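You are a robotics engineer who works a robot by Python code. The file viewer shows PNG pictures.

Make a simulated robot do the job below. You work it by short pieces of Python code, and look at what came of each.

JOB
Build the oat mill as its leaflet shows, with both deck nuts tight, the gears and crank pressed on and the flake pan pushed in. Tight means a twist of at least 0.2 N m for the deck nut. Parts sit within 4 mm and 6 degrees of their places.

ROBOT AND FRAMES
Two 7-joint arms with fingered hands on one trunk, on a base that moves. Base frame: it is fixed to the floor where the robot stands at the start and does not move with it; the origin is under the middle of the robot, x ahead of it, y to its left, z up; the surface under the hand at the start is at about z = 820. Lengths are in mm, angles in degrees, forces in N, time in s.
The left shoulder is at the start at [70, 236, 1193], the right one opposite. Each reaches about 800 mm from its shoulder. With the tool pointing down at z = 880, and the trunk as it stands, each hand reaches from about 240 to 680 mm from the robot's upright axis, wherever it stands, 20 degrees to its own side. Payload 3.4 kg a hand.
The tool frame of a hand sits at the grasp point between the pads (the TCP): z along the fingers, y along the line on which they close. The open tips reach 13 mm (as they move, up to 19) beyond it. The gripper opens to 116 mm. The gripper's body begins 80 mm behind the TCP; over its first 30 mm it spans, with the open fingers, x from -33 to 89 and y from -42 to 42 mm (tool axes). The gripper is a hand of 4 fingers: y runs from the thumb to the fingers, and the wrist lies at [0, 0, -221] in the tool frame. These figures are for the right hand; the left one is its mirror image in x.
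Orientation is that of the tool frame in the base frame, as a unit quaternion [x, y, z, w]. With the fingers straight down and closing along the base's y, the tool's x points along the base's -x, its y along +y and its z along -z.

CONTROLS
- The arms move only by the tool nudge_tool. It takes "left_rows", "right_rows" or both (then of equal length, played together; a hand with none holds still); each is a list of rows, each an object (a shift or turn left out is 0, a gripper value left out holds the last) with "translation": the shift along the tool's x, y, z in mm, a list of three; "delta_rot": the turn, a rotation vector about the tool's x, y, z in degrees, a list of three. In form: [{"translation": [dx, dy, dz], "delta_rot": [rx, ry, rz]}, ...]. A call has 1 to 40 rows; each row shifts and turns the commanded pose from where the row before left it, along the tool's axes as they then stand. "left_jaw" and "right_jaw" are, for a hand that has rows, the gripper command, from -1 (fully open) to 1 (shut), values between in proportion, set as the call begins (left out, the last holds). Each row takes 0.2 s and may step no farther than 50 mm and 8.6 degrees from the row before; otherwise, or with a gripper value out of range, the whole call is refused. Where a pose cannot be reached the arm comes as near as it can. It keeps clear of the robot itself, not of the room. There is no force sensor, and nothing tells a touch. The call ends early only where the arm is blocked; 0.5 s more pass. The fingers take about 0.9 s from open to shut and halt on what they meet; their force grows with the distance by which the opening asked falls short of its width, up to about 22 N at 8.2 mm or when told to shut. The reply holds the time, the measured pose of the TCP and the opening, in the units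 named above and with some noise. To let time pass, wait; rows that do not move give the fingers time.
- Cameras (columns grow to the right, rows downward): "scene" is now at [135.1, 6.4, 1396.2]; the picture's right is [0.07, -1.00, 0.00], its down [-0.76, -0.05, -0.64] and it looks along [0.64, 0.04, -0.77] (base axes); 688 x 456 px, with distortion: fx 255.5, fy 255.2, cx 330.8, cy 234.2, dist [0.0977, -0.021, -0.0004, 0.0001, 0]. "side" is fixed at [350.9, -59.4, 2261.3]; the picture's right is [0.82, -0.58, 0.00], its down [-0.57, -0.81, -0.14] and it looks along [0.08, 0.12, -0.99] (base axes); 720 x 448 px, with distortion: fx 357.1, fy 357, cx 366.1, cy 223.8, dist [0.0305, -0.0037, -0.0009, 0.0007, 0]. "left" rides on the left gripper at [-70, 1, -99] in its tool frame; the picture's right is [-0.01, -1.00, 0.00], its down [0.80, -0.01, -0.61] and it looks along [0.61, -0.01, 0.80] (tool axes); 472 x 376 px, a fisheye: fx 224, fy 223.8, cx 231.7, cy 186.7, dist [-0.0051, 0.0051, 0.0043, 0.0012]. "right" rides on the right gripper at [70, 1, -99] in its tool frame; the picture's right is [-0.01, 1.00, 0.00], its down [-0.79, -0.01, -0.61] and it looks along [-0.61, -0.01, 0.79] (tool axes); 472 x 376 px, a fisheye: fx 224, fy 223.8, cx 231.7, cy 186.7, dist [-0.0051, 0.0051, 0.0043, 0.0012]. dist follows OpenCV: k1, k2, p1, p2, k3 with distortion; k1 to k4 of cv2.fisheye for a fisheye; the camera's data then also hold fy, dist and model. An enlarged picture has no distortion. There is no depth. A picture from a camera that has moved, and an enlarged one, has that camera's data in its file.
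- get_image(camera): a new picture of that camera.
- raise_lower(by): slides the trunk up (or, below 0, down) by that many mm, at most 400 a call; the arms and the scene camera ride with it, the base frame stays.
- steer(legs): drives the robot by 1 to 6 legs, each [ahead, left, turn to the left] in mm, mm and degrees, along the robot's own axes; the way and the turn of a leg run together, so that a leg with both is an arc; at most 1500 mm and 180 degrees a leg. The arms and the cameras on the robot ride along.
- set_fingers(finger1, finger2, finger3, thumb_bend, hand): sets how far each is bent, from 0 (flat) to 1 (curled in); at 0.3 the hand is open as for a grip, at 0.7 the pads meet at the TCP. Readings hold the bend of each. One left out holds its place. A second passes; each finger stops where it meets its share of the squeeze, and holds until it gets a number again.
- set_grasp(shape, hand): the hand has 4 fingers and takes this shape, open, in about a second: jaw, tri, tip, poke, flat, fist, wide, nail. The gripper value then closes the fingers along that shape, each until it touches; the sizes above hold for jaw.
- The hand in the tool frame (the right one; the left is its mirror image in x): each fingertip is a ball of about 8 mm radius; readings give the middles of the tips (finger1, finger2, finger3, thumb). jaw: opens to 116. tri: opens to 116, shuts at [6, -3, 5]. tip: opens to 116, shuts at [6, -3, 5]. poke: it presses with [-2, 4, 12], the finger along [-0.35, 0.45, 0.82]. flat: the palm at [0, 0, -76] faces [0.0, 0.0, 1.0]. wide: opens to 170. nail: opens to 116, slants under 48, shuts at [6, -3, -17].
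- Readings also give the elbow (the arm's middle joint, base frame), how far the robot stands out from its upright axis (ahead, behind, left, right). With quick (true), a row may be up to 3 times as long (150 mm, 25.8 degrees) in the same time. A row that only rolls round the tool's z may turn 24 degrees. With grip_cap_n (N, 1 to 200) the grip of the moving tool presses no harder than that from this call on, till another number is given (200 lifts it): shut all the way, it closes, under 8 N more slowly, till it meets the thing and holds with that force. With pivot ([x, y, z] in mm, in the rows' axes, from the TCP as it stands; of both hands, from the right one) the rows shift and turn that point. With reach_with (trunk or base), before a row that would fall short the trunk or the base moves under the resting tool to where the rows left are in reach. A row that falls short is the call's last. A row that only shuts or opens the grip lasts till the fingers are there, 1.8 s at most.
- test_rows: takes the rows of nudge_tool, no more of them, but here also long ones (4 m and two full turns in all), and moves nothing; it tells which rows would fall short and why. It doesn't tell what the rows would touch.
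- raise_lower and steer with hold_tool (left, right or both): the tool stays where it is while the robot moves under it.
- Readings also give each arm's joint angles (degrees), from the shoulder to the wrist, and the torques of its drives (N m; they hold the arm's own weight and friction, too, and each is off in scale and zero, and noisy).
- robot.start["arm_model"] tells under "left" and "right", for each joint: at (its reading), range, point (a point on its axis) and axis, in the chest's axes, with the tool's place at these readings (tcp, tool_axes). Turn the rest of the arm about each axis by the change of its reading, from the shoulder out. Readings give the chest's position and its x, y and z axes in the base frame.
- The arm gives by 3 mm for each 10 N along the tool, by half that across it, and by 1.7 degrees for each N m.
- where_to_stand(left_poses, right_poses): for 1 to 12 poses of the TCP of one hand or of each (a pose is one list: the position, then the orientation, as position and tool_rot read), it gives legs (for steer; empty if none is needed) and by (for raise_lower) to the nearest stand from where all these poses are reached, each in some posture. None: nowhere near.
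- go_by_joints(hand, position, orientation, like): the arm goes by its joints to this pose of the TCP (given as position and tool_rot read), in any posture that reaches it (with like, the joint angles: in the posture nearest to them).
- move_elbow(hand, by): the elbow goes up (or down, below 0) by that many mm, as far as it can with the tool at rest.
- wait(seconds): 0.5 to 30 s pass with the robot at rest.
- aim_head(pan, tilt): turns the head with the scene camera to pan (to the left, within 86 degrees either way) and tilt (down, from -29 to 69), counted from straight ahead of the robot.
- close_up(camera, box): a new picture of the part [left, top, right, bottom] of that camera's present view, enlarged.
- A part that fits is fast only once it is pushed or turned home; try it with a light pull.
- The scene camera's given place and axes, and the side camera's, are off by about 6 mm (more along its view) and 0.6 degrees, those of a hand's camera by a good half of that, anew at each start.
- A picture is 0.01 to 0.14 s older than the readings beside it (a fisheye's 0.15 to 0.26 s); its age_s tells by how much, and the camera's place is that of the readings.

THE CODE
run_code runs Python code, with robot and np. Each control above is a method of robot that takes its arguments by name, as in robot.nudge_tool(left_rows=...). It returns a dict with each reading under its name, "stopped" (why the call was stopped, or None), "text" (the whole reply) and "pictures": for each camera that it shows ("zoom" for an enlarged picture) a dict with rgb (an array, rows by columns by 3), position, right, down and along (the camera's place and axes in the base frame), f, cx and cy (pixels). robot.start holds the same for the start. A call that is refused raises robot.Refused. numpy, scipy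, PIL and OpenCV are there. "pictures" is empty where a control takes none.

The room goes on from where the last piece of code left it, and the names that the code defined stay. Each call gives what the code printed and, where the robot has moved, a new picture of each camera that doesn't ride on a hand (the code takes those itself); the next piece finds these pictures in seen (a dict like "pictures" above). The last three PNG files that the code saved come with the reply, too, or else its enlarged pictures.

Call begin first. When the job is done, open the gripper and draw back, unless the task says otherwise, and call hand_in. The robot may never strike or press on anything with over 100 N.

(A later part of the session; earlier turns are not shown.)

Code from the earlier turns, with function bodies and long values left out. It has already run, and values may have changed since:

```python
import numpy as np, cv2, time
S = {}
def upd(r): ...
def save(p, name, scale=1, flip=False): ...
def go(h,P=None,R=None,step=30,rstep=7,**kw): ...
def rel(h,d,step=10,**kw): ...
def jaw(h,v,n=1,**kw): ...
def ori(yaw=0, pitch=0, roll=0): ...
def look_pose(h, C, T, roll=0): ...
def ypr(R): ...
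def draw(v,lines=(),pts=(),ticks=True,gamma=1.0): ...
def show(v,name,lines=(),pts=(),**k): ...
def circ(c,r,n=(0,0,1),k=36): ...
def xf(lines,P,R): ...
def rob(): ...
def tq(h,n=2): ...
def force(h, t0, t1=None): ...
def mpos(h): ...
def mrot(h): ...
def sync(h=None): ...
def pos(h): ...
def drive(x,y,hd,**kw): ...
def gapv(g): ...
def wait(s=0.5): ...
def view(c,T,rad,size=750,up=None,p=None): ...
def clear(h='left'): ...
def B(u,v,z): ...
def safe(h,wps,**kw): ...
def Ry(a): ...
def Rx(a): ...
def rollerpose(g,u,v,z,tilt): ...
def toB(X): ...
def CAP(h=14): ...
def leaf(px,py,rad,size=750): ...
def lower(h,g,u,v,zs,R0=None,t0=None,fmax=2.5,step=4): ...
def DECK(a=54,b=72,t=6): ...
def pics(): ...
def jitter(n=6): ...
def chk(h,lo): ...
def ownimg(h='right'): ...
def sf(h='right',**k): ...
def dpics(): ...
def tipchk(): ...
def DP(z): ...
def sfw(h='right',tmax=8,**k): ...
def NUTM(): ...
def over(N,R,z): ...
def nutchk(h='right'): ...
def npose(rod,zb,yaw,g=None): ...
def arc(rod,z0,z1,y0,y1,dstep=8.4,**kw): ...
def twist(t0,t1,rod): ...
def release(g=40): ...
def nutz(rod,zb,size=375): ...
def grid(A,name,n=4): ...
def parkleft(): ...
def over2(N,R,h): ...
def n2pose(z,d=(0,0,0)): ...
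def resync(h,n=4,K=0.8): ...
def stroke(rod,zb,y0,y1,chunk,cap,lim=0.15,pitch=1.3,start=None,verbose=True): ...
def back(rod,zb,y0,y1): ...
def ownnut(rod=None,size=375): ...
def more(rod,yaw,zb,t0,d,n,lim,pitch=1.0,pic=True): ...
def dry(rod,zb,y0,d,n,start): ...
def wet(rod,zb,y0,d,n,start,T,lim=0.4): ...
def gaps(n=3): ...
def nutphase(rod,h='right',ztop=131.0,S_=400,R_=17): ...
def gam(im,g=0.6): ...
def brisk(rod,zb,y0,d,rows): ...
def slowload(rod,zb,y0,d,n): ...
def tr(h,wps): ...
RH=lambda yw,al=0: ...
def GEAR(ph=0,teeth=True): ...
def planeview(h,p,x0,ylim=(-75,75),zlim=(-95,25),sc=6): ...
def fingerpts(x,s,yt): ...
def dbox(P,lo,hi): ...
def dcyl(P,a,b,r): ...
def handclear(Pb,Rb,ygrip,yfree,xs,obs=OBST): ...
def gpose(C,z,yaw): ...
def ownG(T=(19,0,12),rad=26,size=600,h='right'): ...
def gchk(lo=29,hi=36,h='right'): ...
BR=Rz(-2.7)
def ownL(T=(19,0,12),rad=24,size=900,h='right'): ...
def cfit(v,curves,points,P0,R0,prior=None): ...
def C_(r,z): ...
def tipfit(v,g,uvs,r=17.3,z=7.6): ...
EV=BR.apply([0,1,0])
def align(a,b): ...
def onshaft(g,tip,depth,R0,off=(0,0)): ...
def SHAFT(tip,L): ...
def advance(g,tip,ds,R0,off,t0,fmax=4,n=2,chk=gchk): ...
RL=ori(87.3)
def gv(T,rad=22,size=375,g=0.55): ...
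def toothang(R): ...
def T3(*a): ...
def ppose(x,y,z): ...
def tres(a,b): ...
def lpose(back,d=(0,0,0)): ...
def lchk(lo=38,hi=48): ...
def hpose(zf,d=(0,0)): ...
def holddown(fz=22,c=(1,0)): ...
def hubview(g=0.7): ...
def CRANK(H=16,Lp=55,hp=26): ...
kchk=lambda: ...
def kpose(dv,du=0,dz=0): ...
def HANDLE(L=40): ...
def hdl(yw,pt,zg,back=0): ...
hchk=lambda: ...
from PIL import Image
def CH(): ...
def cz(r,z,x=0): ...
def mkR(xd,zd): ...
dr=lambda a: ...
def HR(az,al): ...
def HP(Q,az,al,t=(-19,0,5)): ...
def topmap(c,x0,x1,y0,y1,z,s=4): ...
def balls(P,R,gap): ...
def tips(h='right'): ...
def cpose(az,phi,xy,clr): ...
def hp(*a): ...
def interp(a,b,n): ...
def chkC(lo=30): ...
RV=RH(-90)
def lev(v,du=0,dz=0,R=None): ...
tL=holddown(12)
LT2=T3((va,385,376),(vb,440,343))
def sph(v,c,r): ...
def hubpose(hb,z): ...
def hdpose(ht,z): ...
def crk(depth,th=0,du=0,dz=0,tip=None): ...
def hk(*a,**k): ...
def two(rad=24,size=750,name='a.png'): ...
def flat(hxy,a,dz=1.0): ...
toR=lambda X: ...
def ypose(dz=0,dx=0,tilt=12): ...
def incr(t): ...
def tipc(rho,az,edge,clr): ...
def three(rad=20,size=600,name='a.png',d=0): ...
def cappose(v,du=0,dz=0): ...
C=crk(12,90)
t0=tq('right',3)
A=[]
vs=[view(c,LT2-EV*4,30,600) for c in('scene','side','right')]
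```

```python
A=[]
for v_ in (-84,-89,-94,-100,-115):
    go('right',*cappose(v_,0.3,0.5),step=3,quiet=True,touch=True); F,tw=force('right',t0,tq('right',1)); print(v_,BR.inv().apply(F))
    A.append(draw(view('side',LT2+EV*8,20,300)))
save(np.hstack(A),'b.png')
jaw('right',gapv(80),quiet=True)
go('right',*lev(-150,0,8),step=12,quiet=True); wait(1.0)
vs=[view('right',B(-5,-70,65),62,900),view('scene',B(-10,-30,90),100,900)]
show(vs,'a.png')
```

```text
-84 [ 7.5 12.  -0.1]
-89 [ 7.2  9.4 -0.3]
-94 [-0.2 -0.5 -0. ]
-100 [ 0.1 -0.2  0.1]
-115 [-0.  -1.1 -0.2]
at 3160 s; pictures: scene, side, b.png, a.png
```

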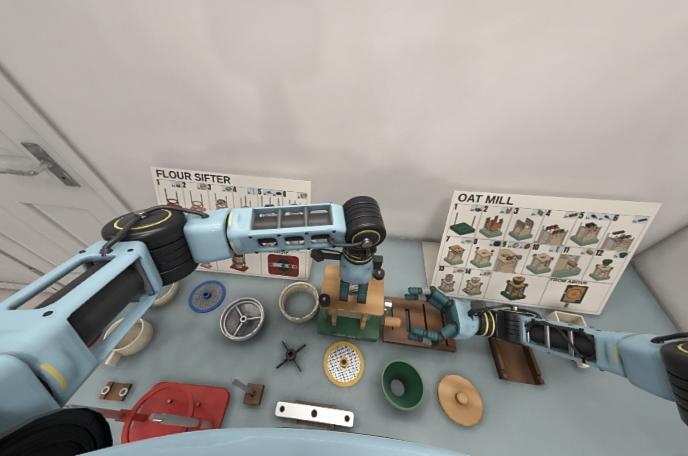

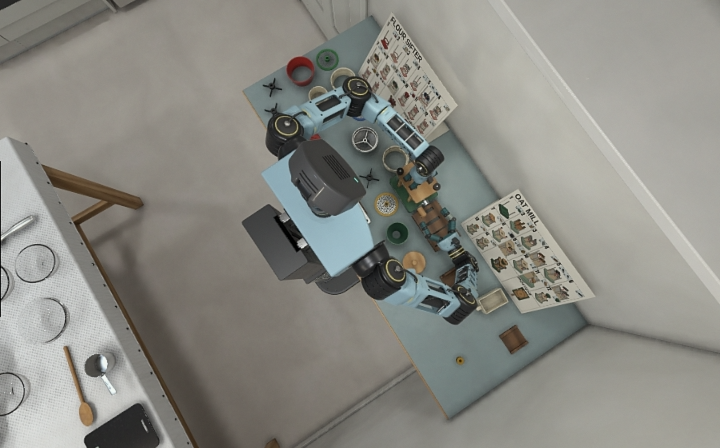

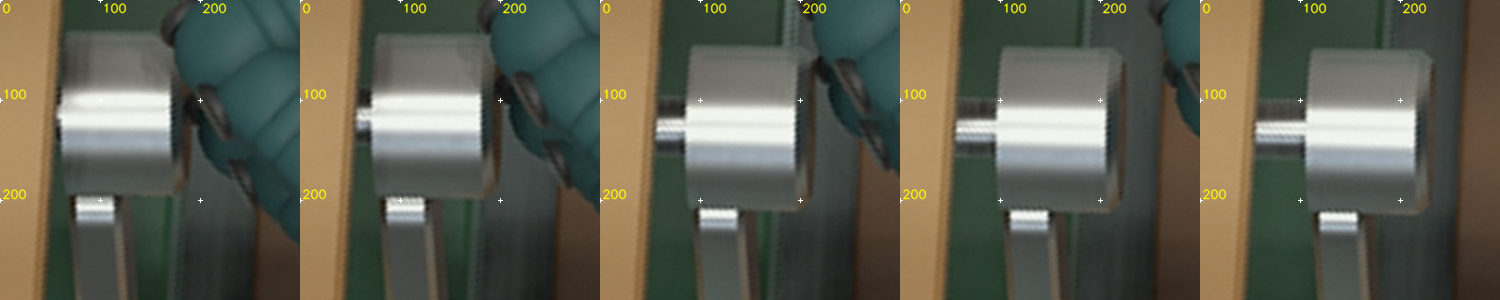

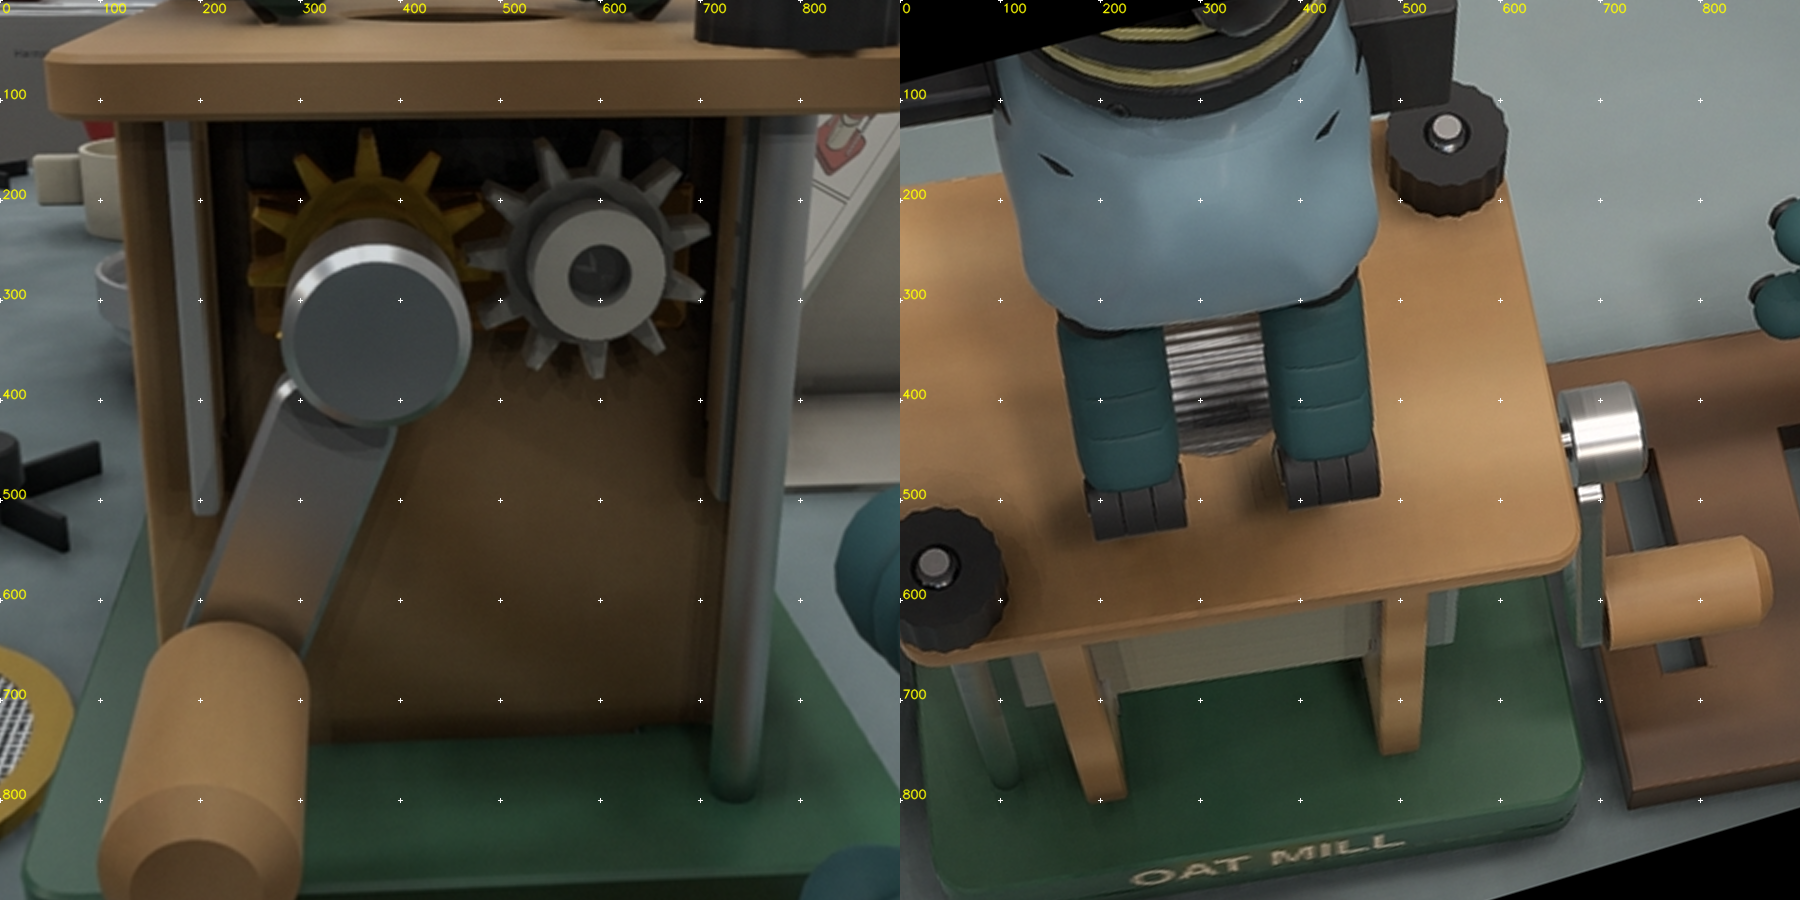

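```python
def hubp(v): return B(-16.9,v,88)-RV.apply([-19,0,5]),RV
jaw('right',gapv(34),quiet=True)
safe('right',[hubp(-150),hubp(-110)],step=15,quiet=True); resync('right',n=2)
go('right',*hubp(-86.5),step=6,quiet=True,touch=True); wait(.5); t0=tq('right',3)
def strip(): return draw(view('side',LT2+EV*8,20,300))
A=[strip()]; vh=view('right',LT2,32,600)
jaw('right',gapv(25),quiet=True,touch=True,grip_cap_n=8); wait(.5)
jaw('right',gapv(18),quiet=True,touch=True); wait(1.0); print(tips(),BR.inv().apply(force('right',t0,tq('right',1))[0])); A.append(strip())
for v_ in (-88.5,-90.5):
    go('right',*hubp(v_),step=3,quiet=True,touch=True); print(v_,tips(),BR.inv().apply(force('right',t0,tq('right',2))[0])); A.append(strip())
jaw('right',gapv(36),quiet=True,touch=True,grip_cap_n=200); wait(1.5); A.append(strip())
save(np.hstack(A),'b.png'); show([vh,view('right',LT2,32,600)],'a.png')
```

```text
(np.float64(33.0), np.float64(37.1), np.float64(0.1), np.float64(-0.3)) [-0.4  1.   0.3]
-88.5 (np.float64(33.0), np.float64(37.1), np.float64(0.1), np.float64(-0.3)) [-0.4  0.7  0.4]
-90.5 (np.float64(33.0), np.float64(37.1), np.float64(0.1), np.float64(-0.3)) [-0.6  0.6  0.2]
at 3177 s; pictures: scene, side, b.png, a.png
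```

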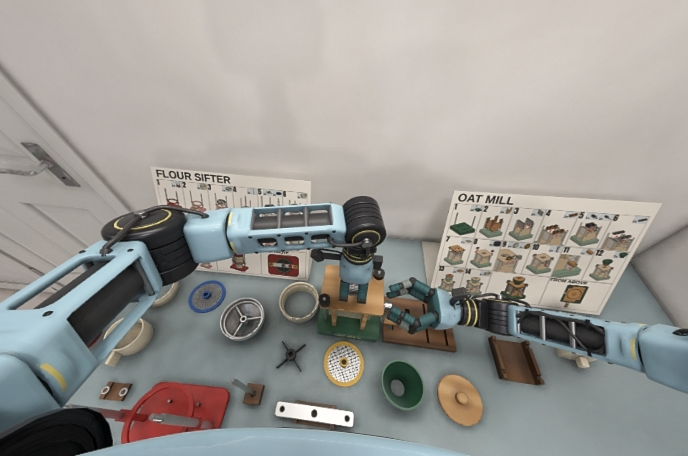

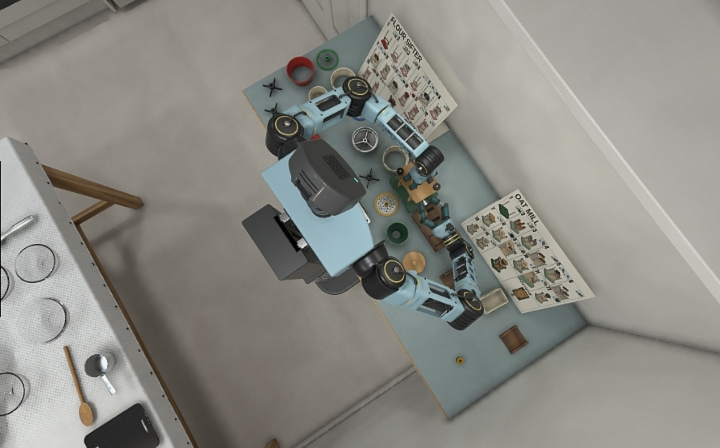

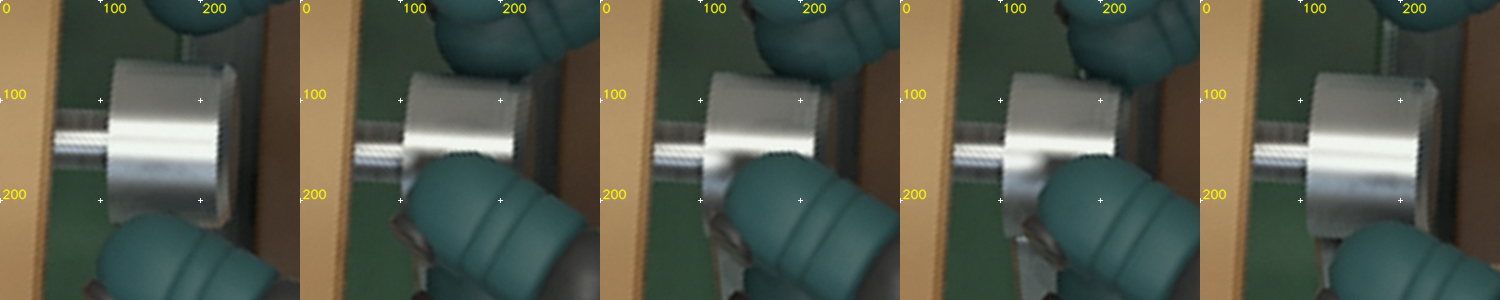

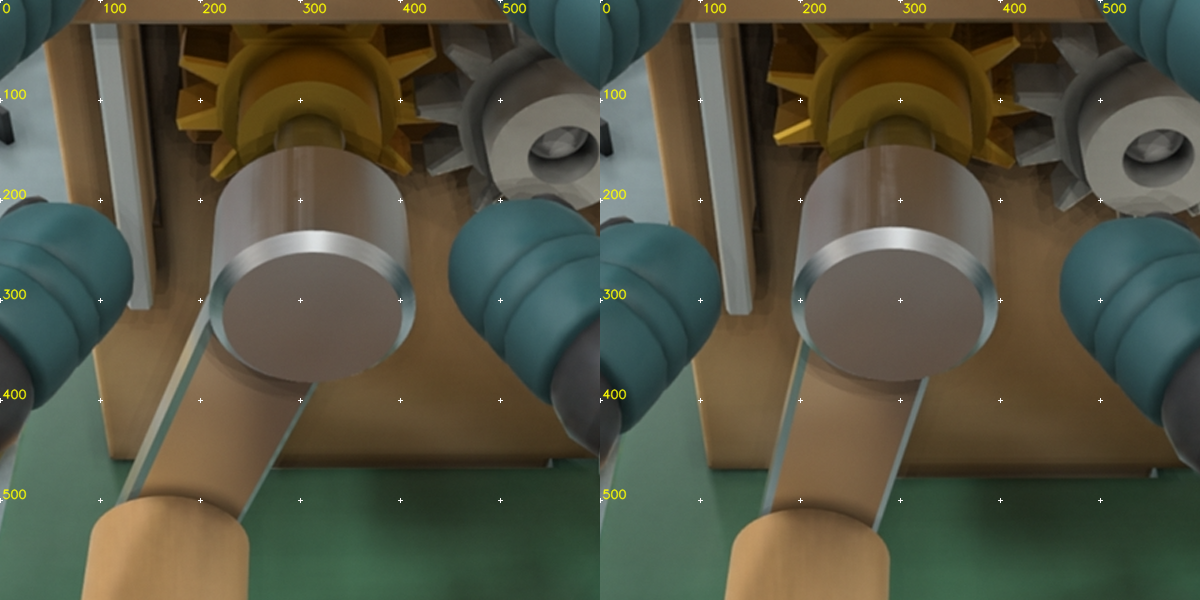

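```python
go('right',*hubp(-85.5),step=4,quiet=True,touch=True); wait(.5); t0=tq('right',3)
A=[strip()]
jaw('right',gapv(25),quiet=True,touch=True,grip_cap_n=14); wait(.5)
jaw('right',gapv(14.5),quiet=True,touch=True); wait(.8); print(tips(),BR.inv().apply(force('right',t0,tq('right',1))[0])); A.append(strip())
for v_ in (-88,-90.5):
    go('right',*hubp(v_),step=3,quiet=True,touch=True); Fb=BR.inv().apply(force('right',t0,tq('right',1))[0]); print(v_,tips(),Fb); A.append(strip())
    if Fb[1]<-3.5 or tips()[1]<30: break
jaw('right',gapv(38),quiet=True,touch=True,grip_cap_n=200); wait(2); A.append(strip())
save(np.hstack(A),'b.png'); show([view('right',LT2,32,600)],'a.png')
```

```text
(np.float64(31.0), np.float64(35.5), np.float64(0.0), np.float64(0.6)) [-0.4  2.1  0.3]
-88 (np.float64(31.0), np.float64(35.5), np.float64(0.0), np.float64(0.6)) [-0.3  2.6  0.3]
-90.5 (np.float64(31.0), np.float64(33.6), np.float64(0.0), np.float64(0.3)) [-0.7  6.   0. ]
at 3190 s; pictures: scene, side, b.png, a.png
```

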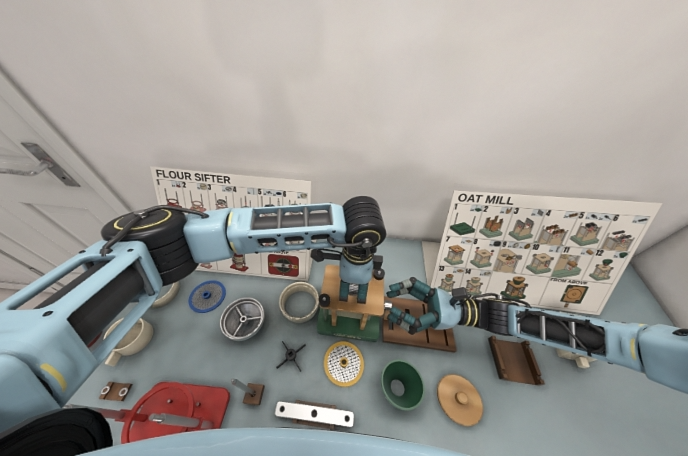

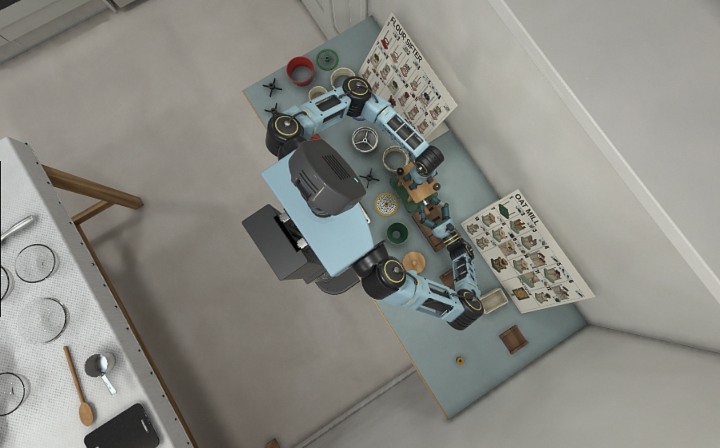

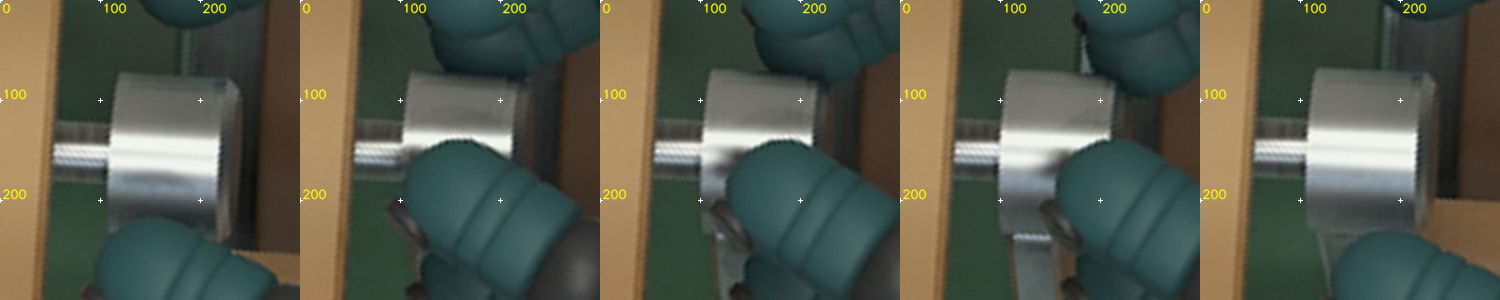

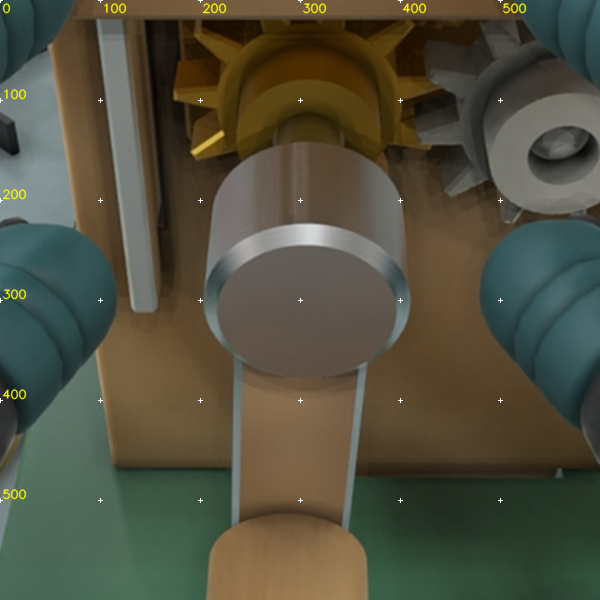

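```python
go('right',*hubp(-150),step=12,quiet=True,touch=True)
jaw('right',gapv(90),quiet=True)
go('right',*lev(-165,0,0),step=15,quiet=True)
go('left',toB(pos('left'))@np.zeros((3,3))+pos('left')+[0,0,14],RL,step=3,quiet=True,touch=True)
go('left',B(1,0,190),RL,step=12,quiet=True,touch=True)
safe('left',[([700,200,1120],ori(88,10)),([660,290,1190],ori(89,15))],quiet=True); resync('right'); wait(1)
C=crk(13.7,90)
vh=view('right',B(-5,-70,60),66,900); vs=view('scene',B(-5,-20,80),105,900); vt=view('side',B(0,-20,100),105,900)
DKL=[np.array([B(-56+1.5,-72,117),B(56+1.5,-72,117),B(56+1.5,72,117),B(-56+1.5,72,117),B(-56+1.5,-72,117)]),circ(B(1,-.5,117),20),circ(B(42,-60.8,131),13),circ(B(-41,60,131),13)]
show([vh],'a.png',[xf(CH(),*C)]); show([vs,vt],'b.png',[xf(CH(),*C),DKL])
```

```text
LARGE OFFSET left p=[ 660.  290. 1190.] meas-p=[ 2.2 -0.3 -9.6] ypr=[89. 15. -0.] dR=[-0.   0.3  0.3] gap=39.4 j=[71, 61, -53, 132, -78, 97, 70] elbow=[538, 604, 1280]
at 3202 s; pictures: scene, side, a.png, b.png
```

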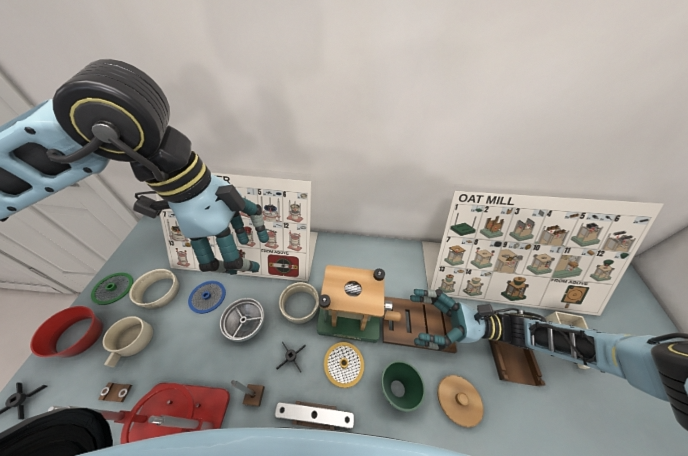

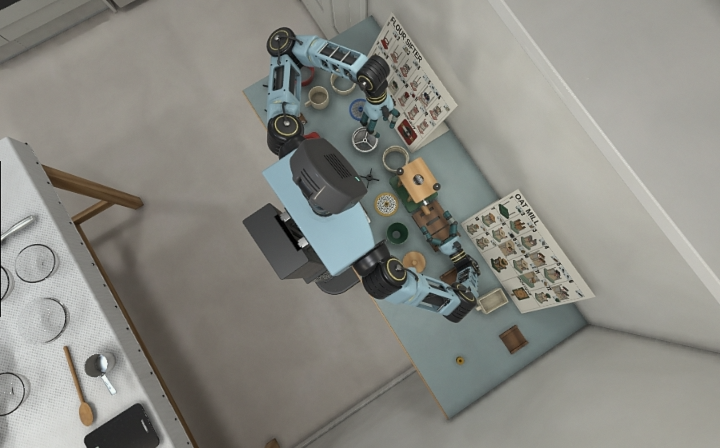

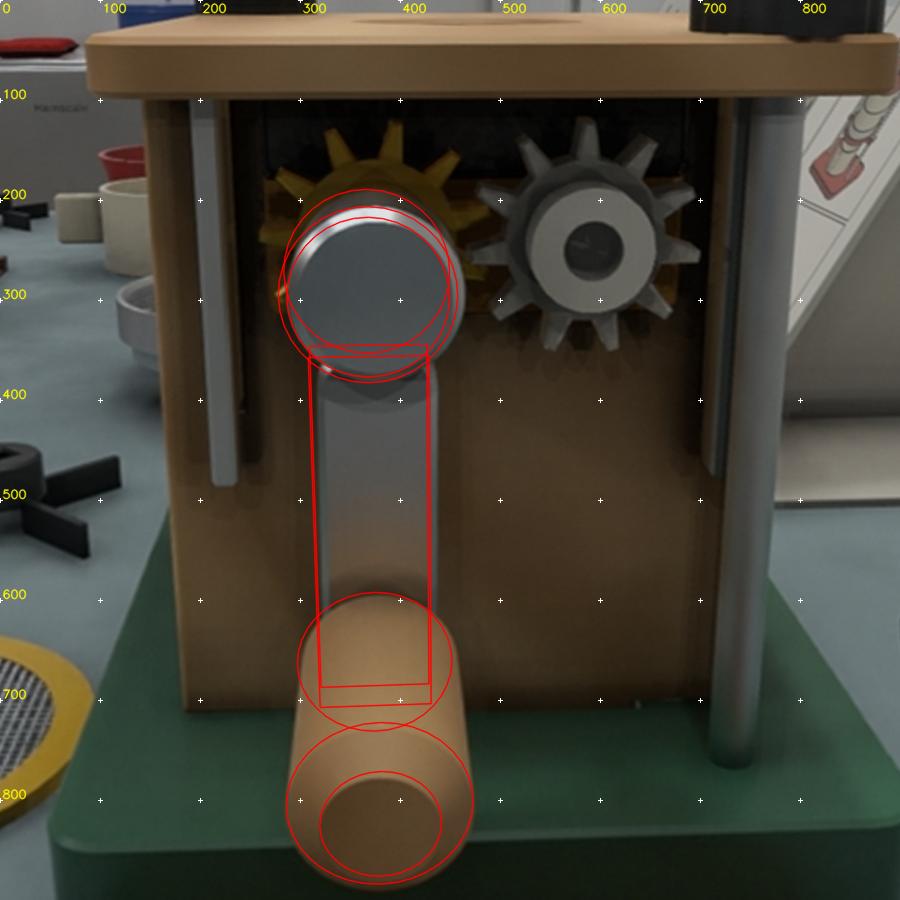

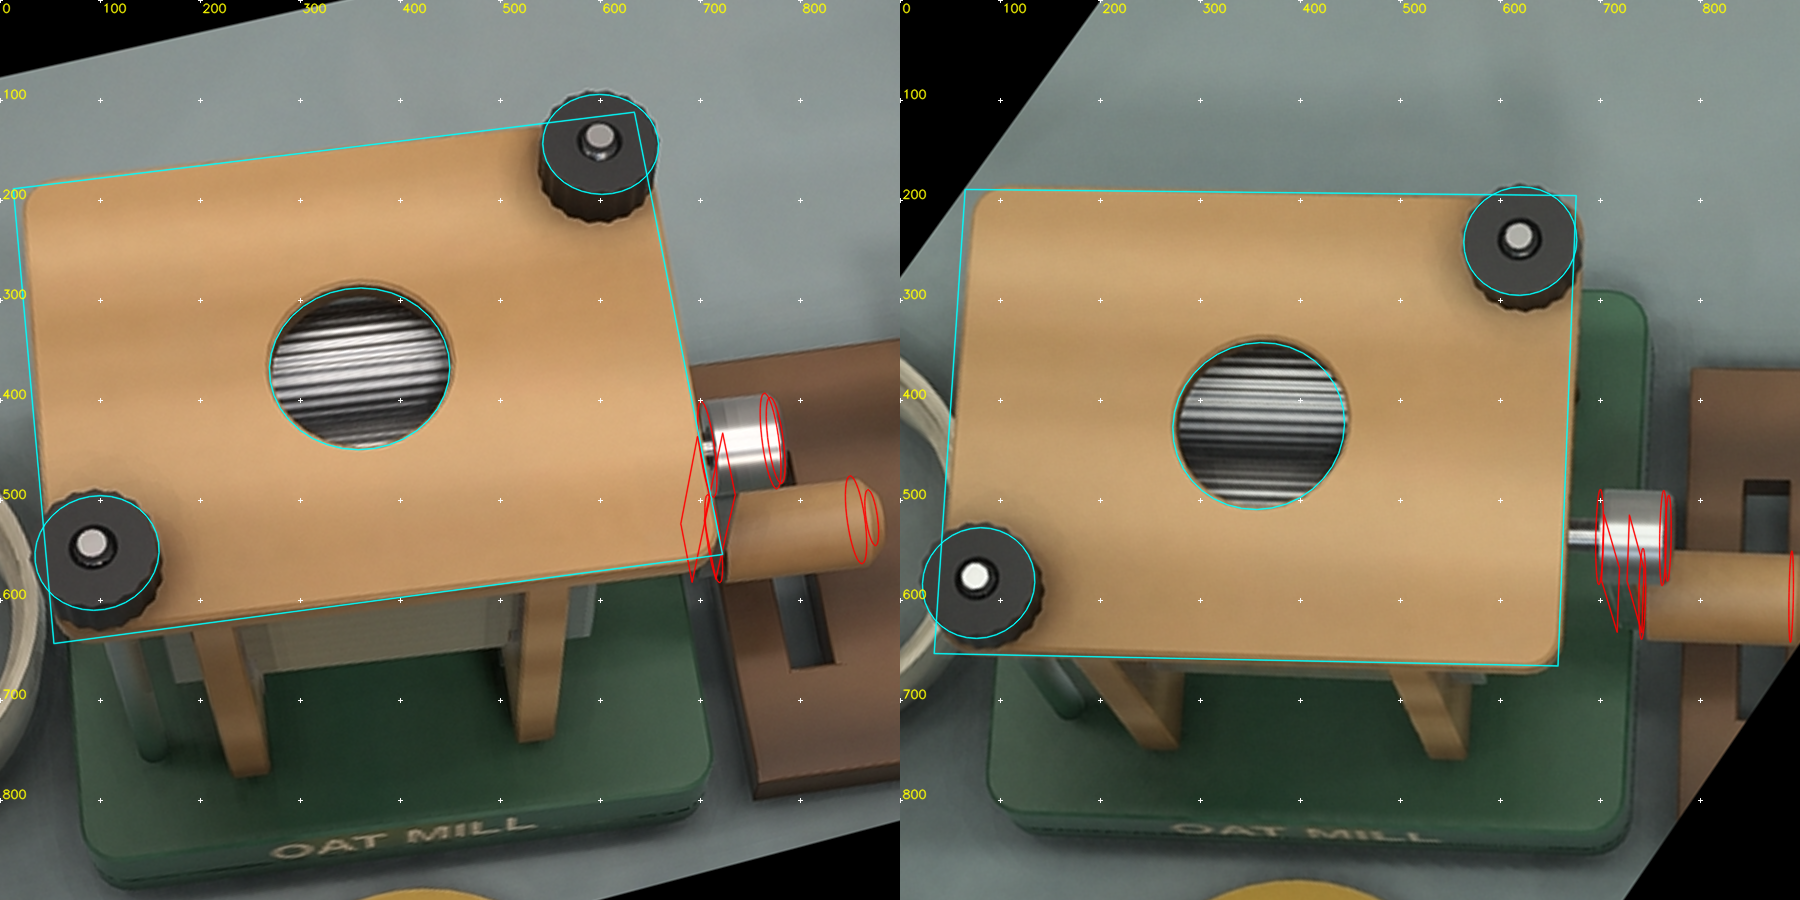

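```python
sync('left')
safe('right',[(B(0,-200,110),RH(-45)),([680,-170,1000],BR*Rx(60)*ori(-10)),([640,-300,1060],ori(15,0)),([560,-400,1120],ori(10,-10))],quiet=True)
upd(robot.aim_head(pan=-35,tilt=45))
z=robot.get_image(camera='scene')['pictures']['scene']; Image.fromarray(z['rgb']).save('c.png')
va=view('scene',[800,-200,880],85,900); vb=view('scene',[790,-400,880],130,900)
show([va],'a.png'); show([vb],'b.png')
```

```text
at 3211 s; pictures: scene, side, c.png, a.png, b.png
```

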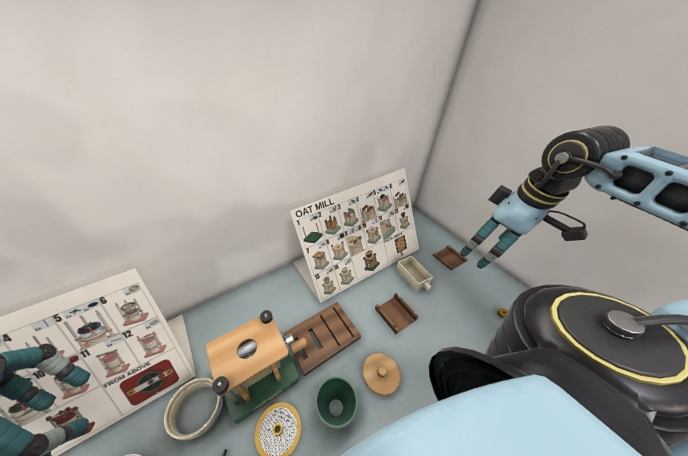

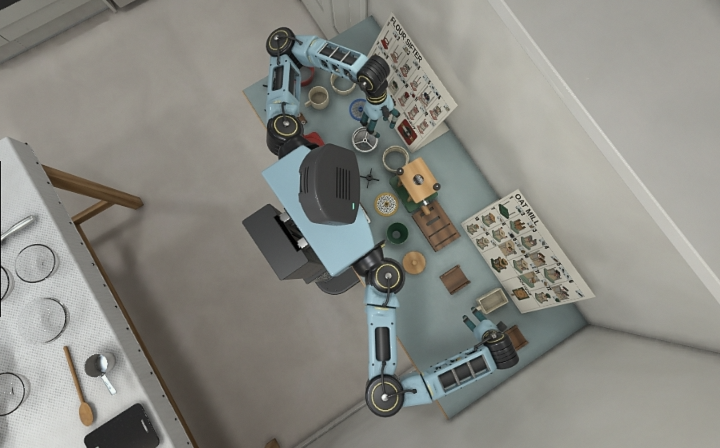

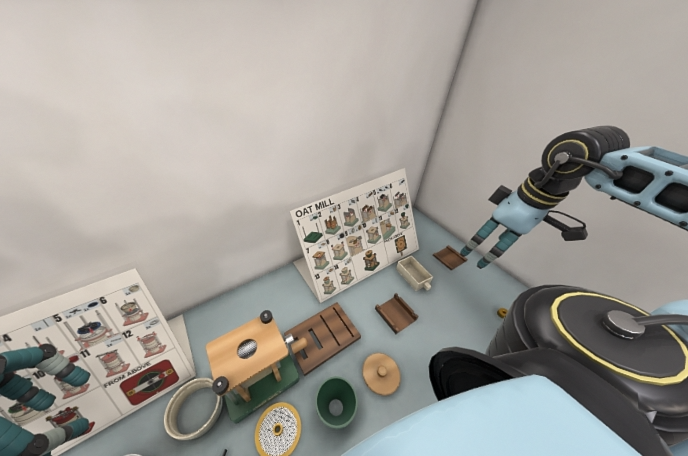

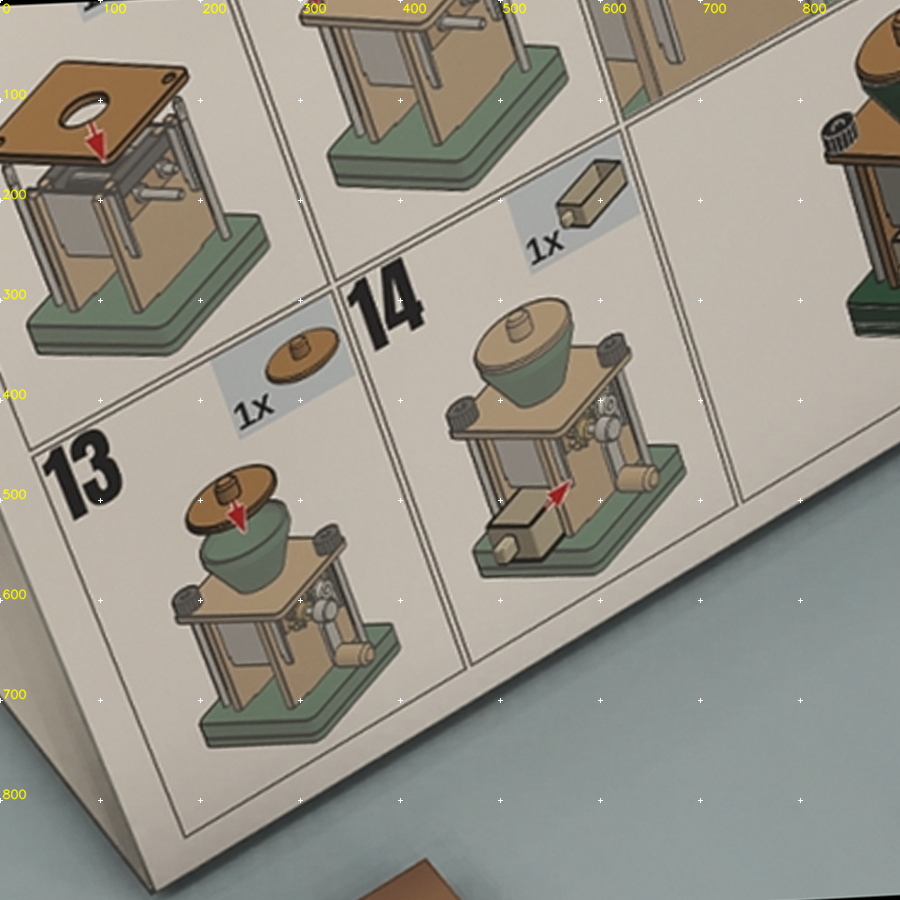

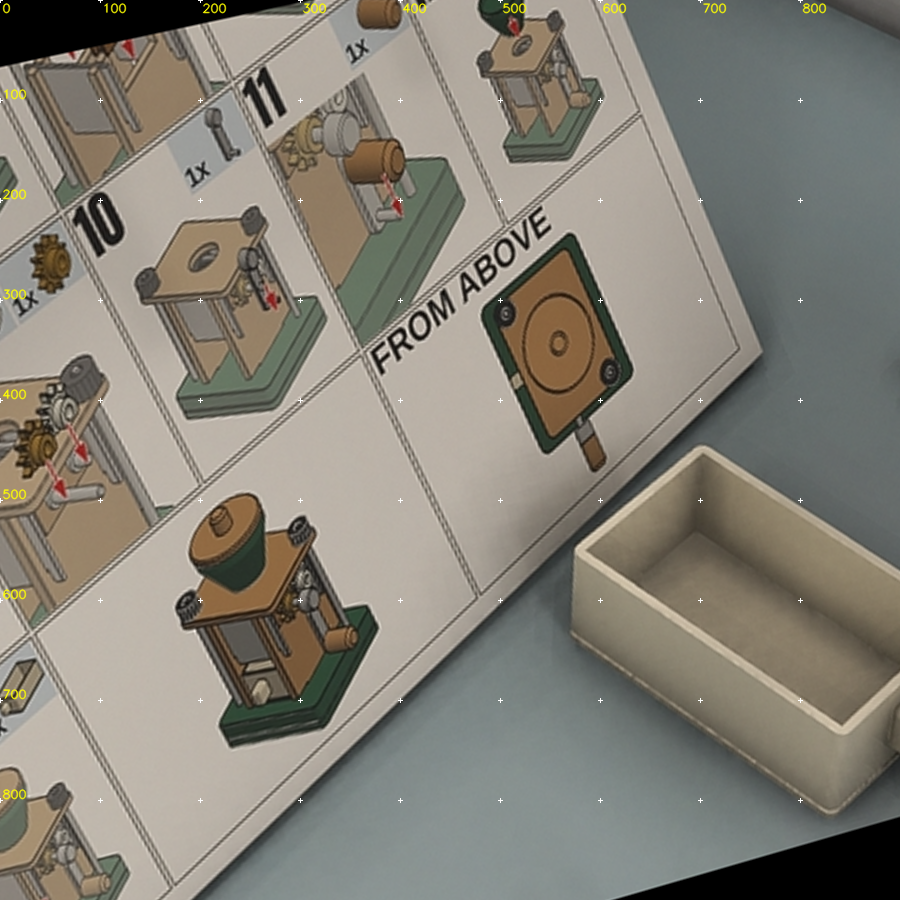

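```python
drive(200,140,0); upd(robot.aim_head(pan=-12,tilt=55)); sync(); print(rob(),pos('right'),pos('left'),clear('left'))
HO=np.array([538,-5,850.])
P,R=look_pose('right',np.array([470,-215,900.]),np.array([540,-50,850.])); print(P,ypr(R))
w=[([470,-330,1000],ori(20,-10))]
P,R=look_pose('right',np.array([400,-120,905.]),np.array([540,-50,850.])); print(P,ypr(R))
P,R=look_pose('right',np.array([560,-260,905.]),np.array([540,-50,850.])); print(P,ypr(R))
va=view('scene',[540,-70,850],125,900); vb=view('side',[540,-70,850],125,900)
show([va,vb],'a.png')
```

```text
robot [192.4 140.   -0. ] None out [406.0, 263.0, 533.0, 615.0]
right p=[ 435.6 -402.7 1120.4] meas-p=[0. 0. 0.] ypr=[ 10.  -10.2  -0.2] dR=[0. 0. 0.] gap=89.6 j=[82, 132, -83, 121, -81, 79, 68] elbow=[104, -321, 1341]
left p=[ 540.6  288.2 1180.5] meas-p=[0. 0. 0.] ypr=[89.2 15.   0.3] dR=[0. 0. 0.] gap=39.4 j=[71, 61, -54, 132, -78, 96, 70] elbow=[419, 602, 1284]
[192.5 140.   -0. ] [ 437.3 -403.  1121.2] [ 542.3  288.3 1180. ] [164, 174, 119]
[ 515.4 -108.7  863.3] [ 67.3 -37.1   0.1]
[501.1 -69.8 860.7] [ 26.8 -33.3   0.1]
[ 549.3 -144.3  870.2] [ 95.7 -38.1   0.1]
at 3214 s; pictures: scene, side, a.png
```

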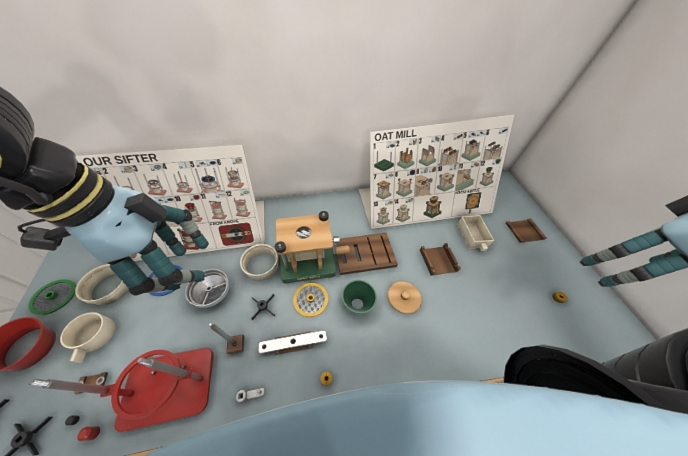

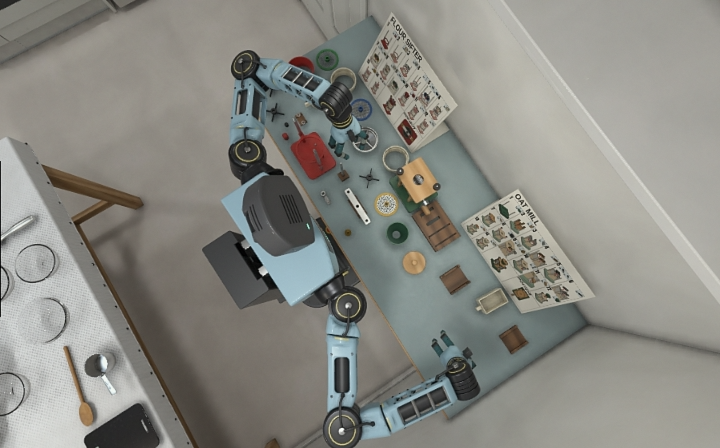

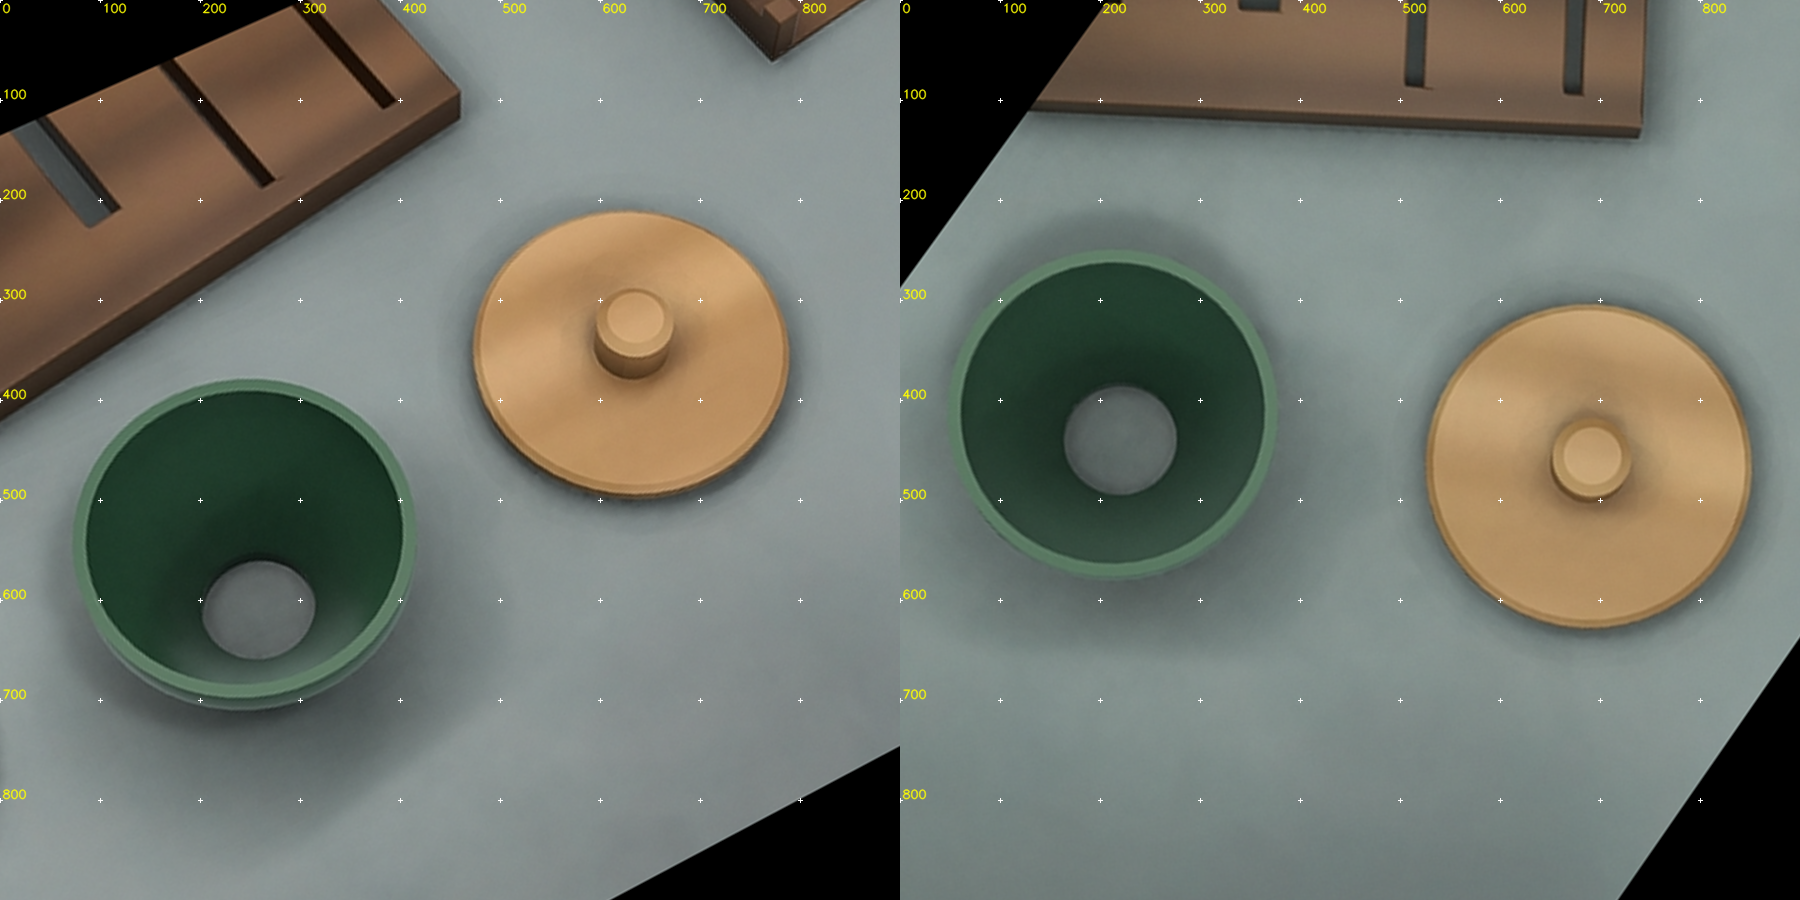

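```python
jaw('right',-1,quiet=True)
P,R=look_pose('right',np.array([410,-280,895.]),np.array([540,-60,858.])); print(P,ypr(R))
w=[([440,-300,1000],ori(30,-20)),(P+[0,0,50],R),(P,R)]
print(tr('right',w)); safe('right',w,step=30); wait(.5)
vh=view('right',[538,-5,850],62,900); vl=view('right',[543,-137,835],58,900)
show([vh,vl],'a.png')
```

```text
[ 470.9 -177.4  873.3] [ 59.7 -44.4   0.1]
every row is in reach
right p=[ 471.3 -177.8  871.7] meas-p=[ 0.  -0.1 -0.2] ypr=[ 59.7 -44.5   0.3] dR=[0. 0. 0.] gap=116.2 j=[84, 95, -148, 109, -7, 20, -48] elbow=[256, -370, 1298]
at 3219 s; pictures: scene, side, a.png
```

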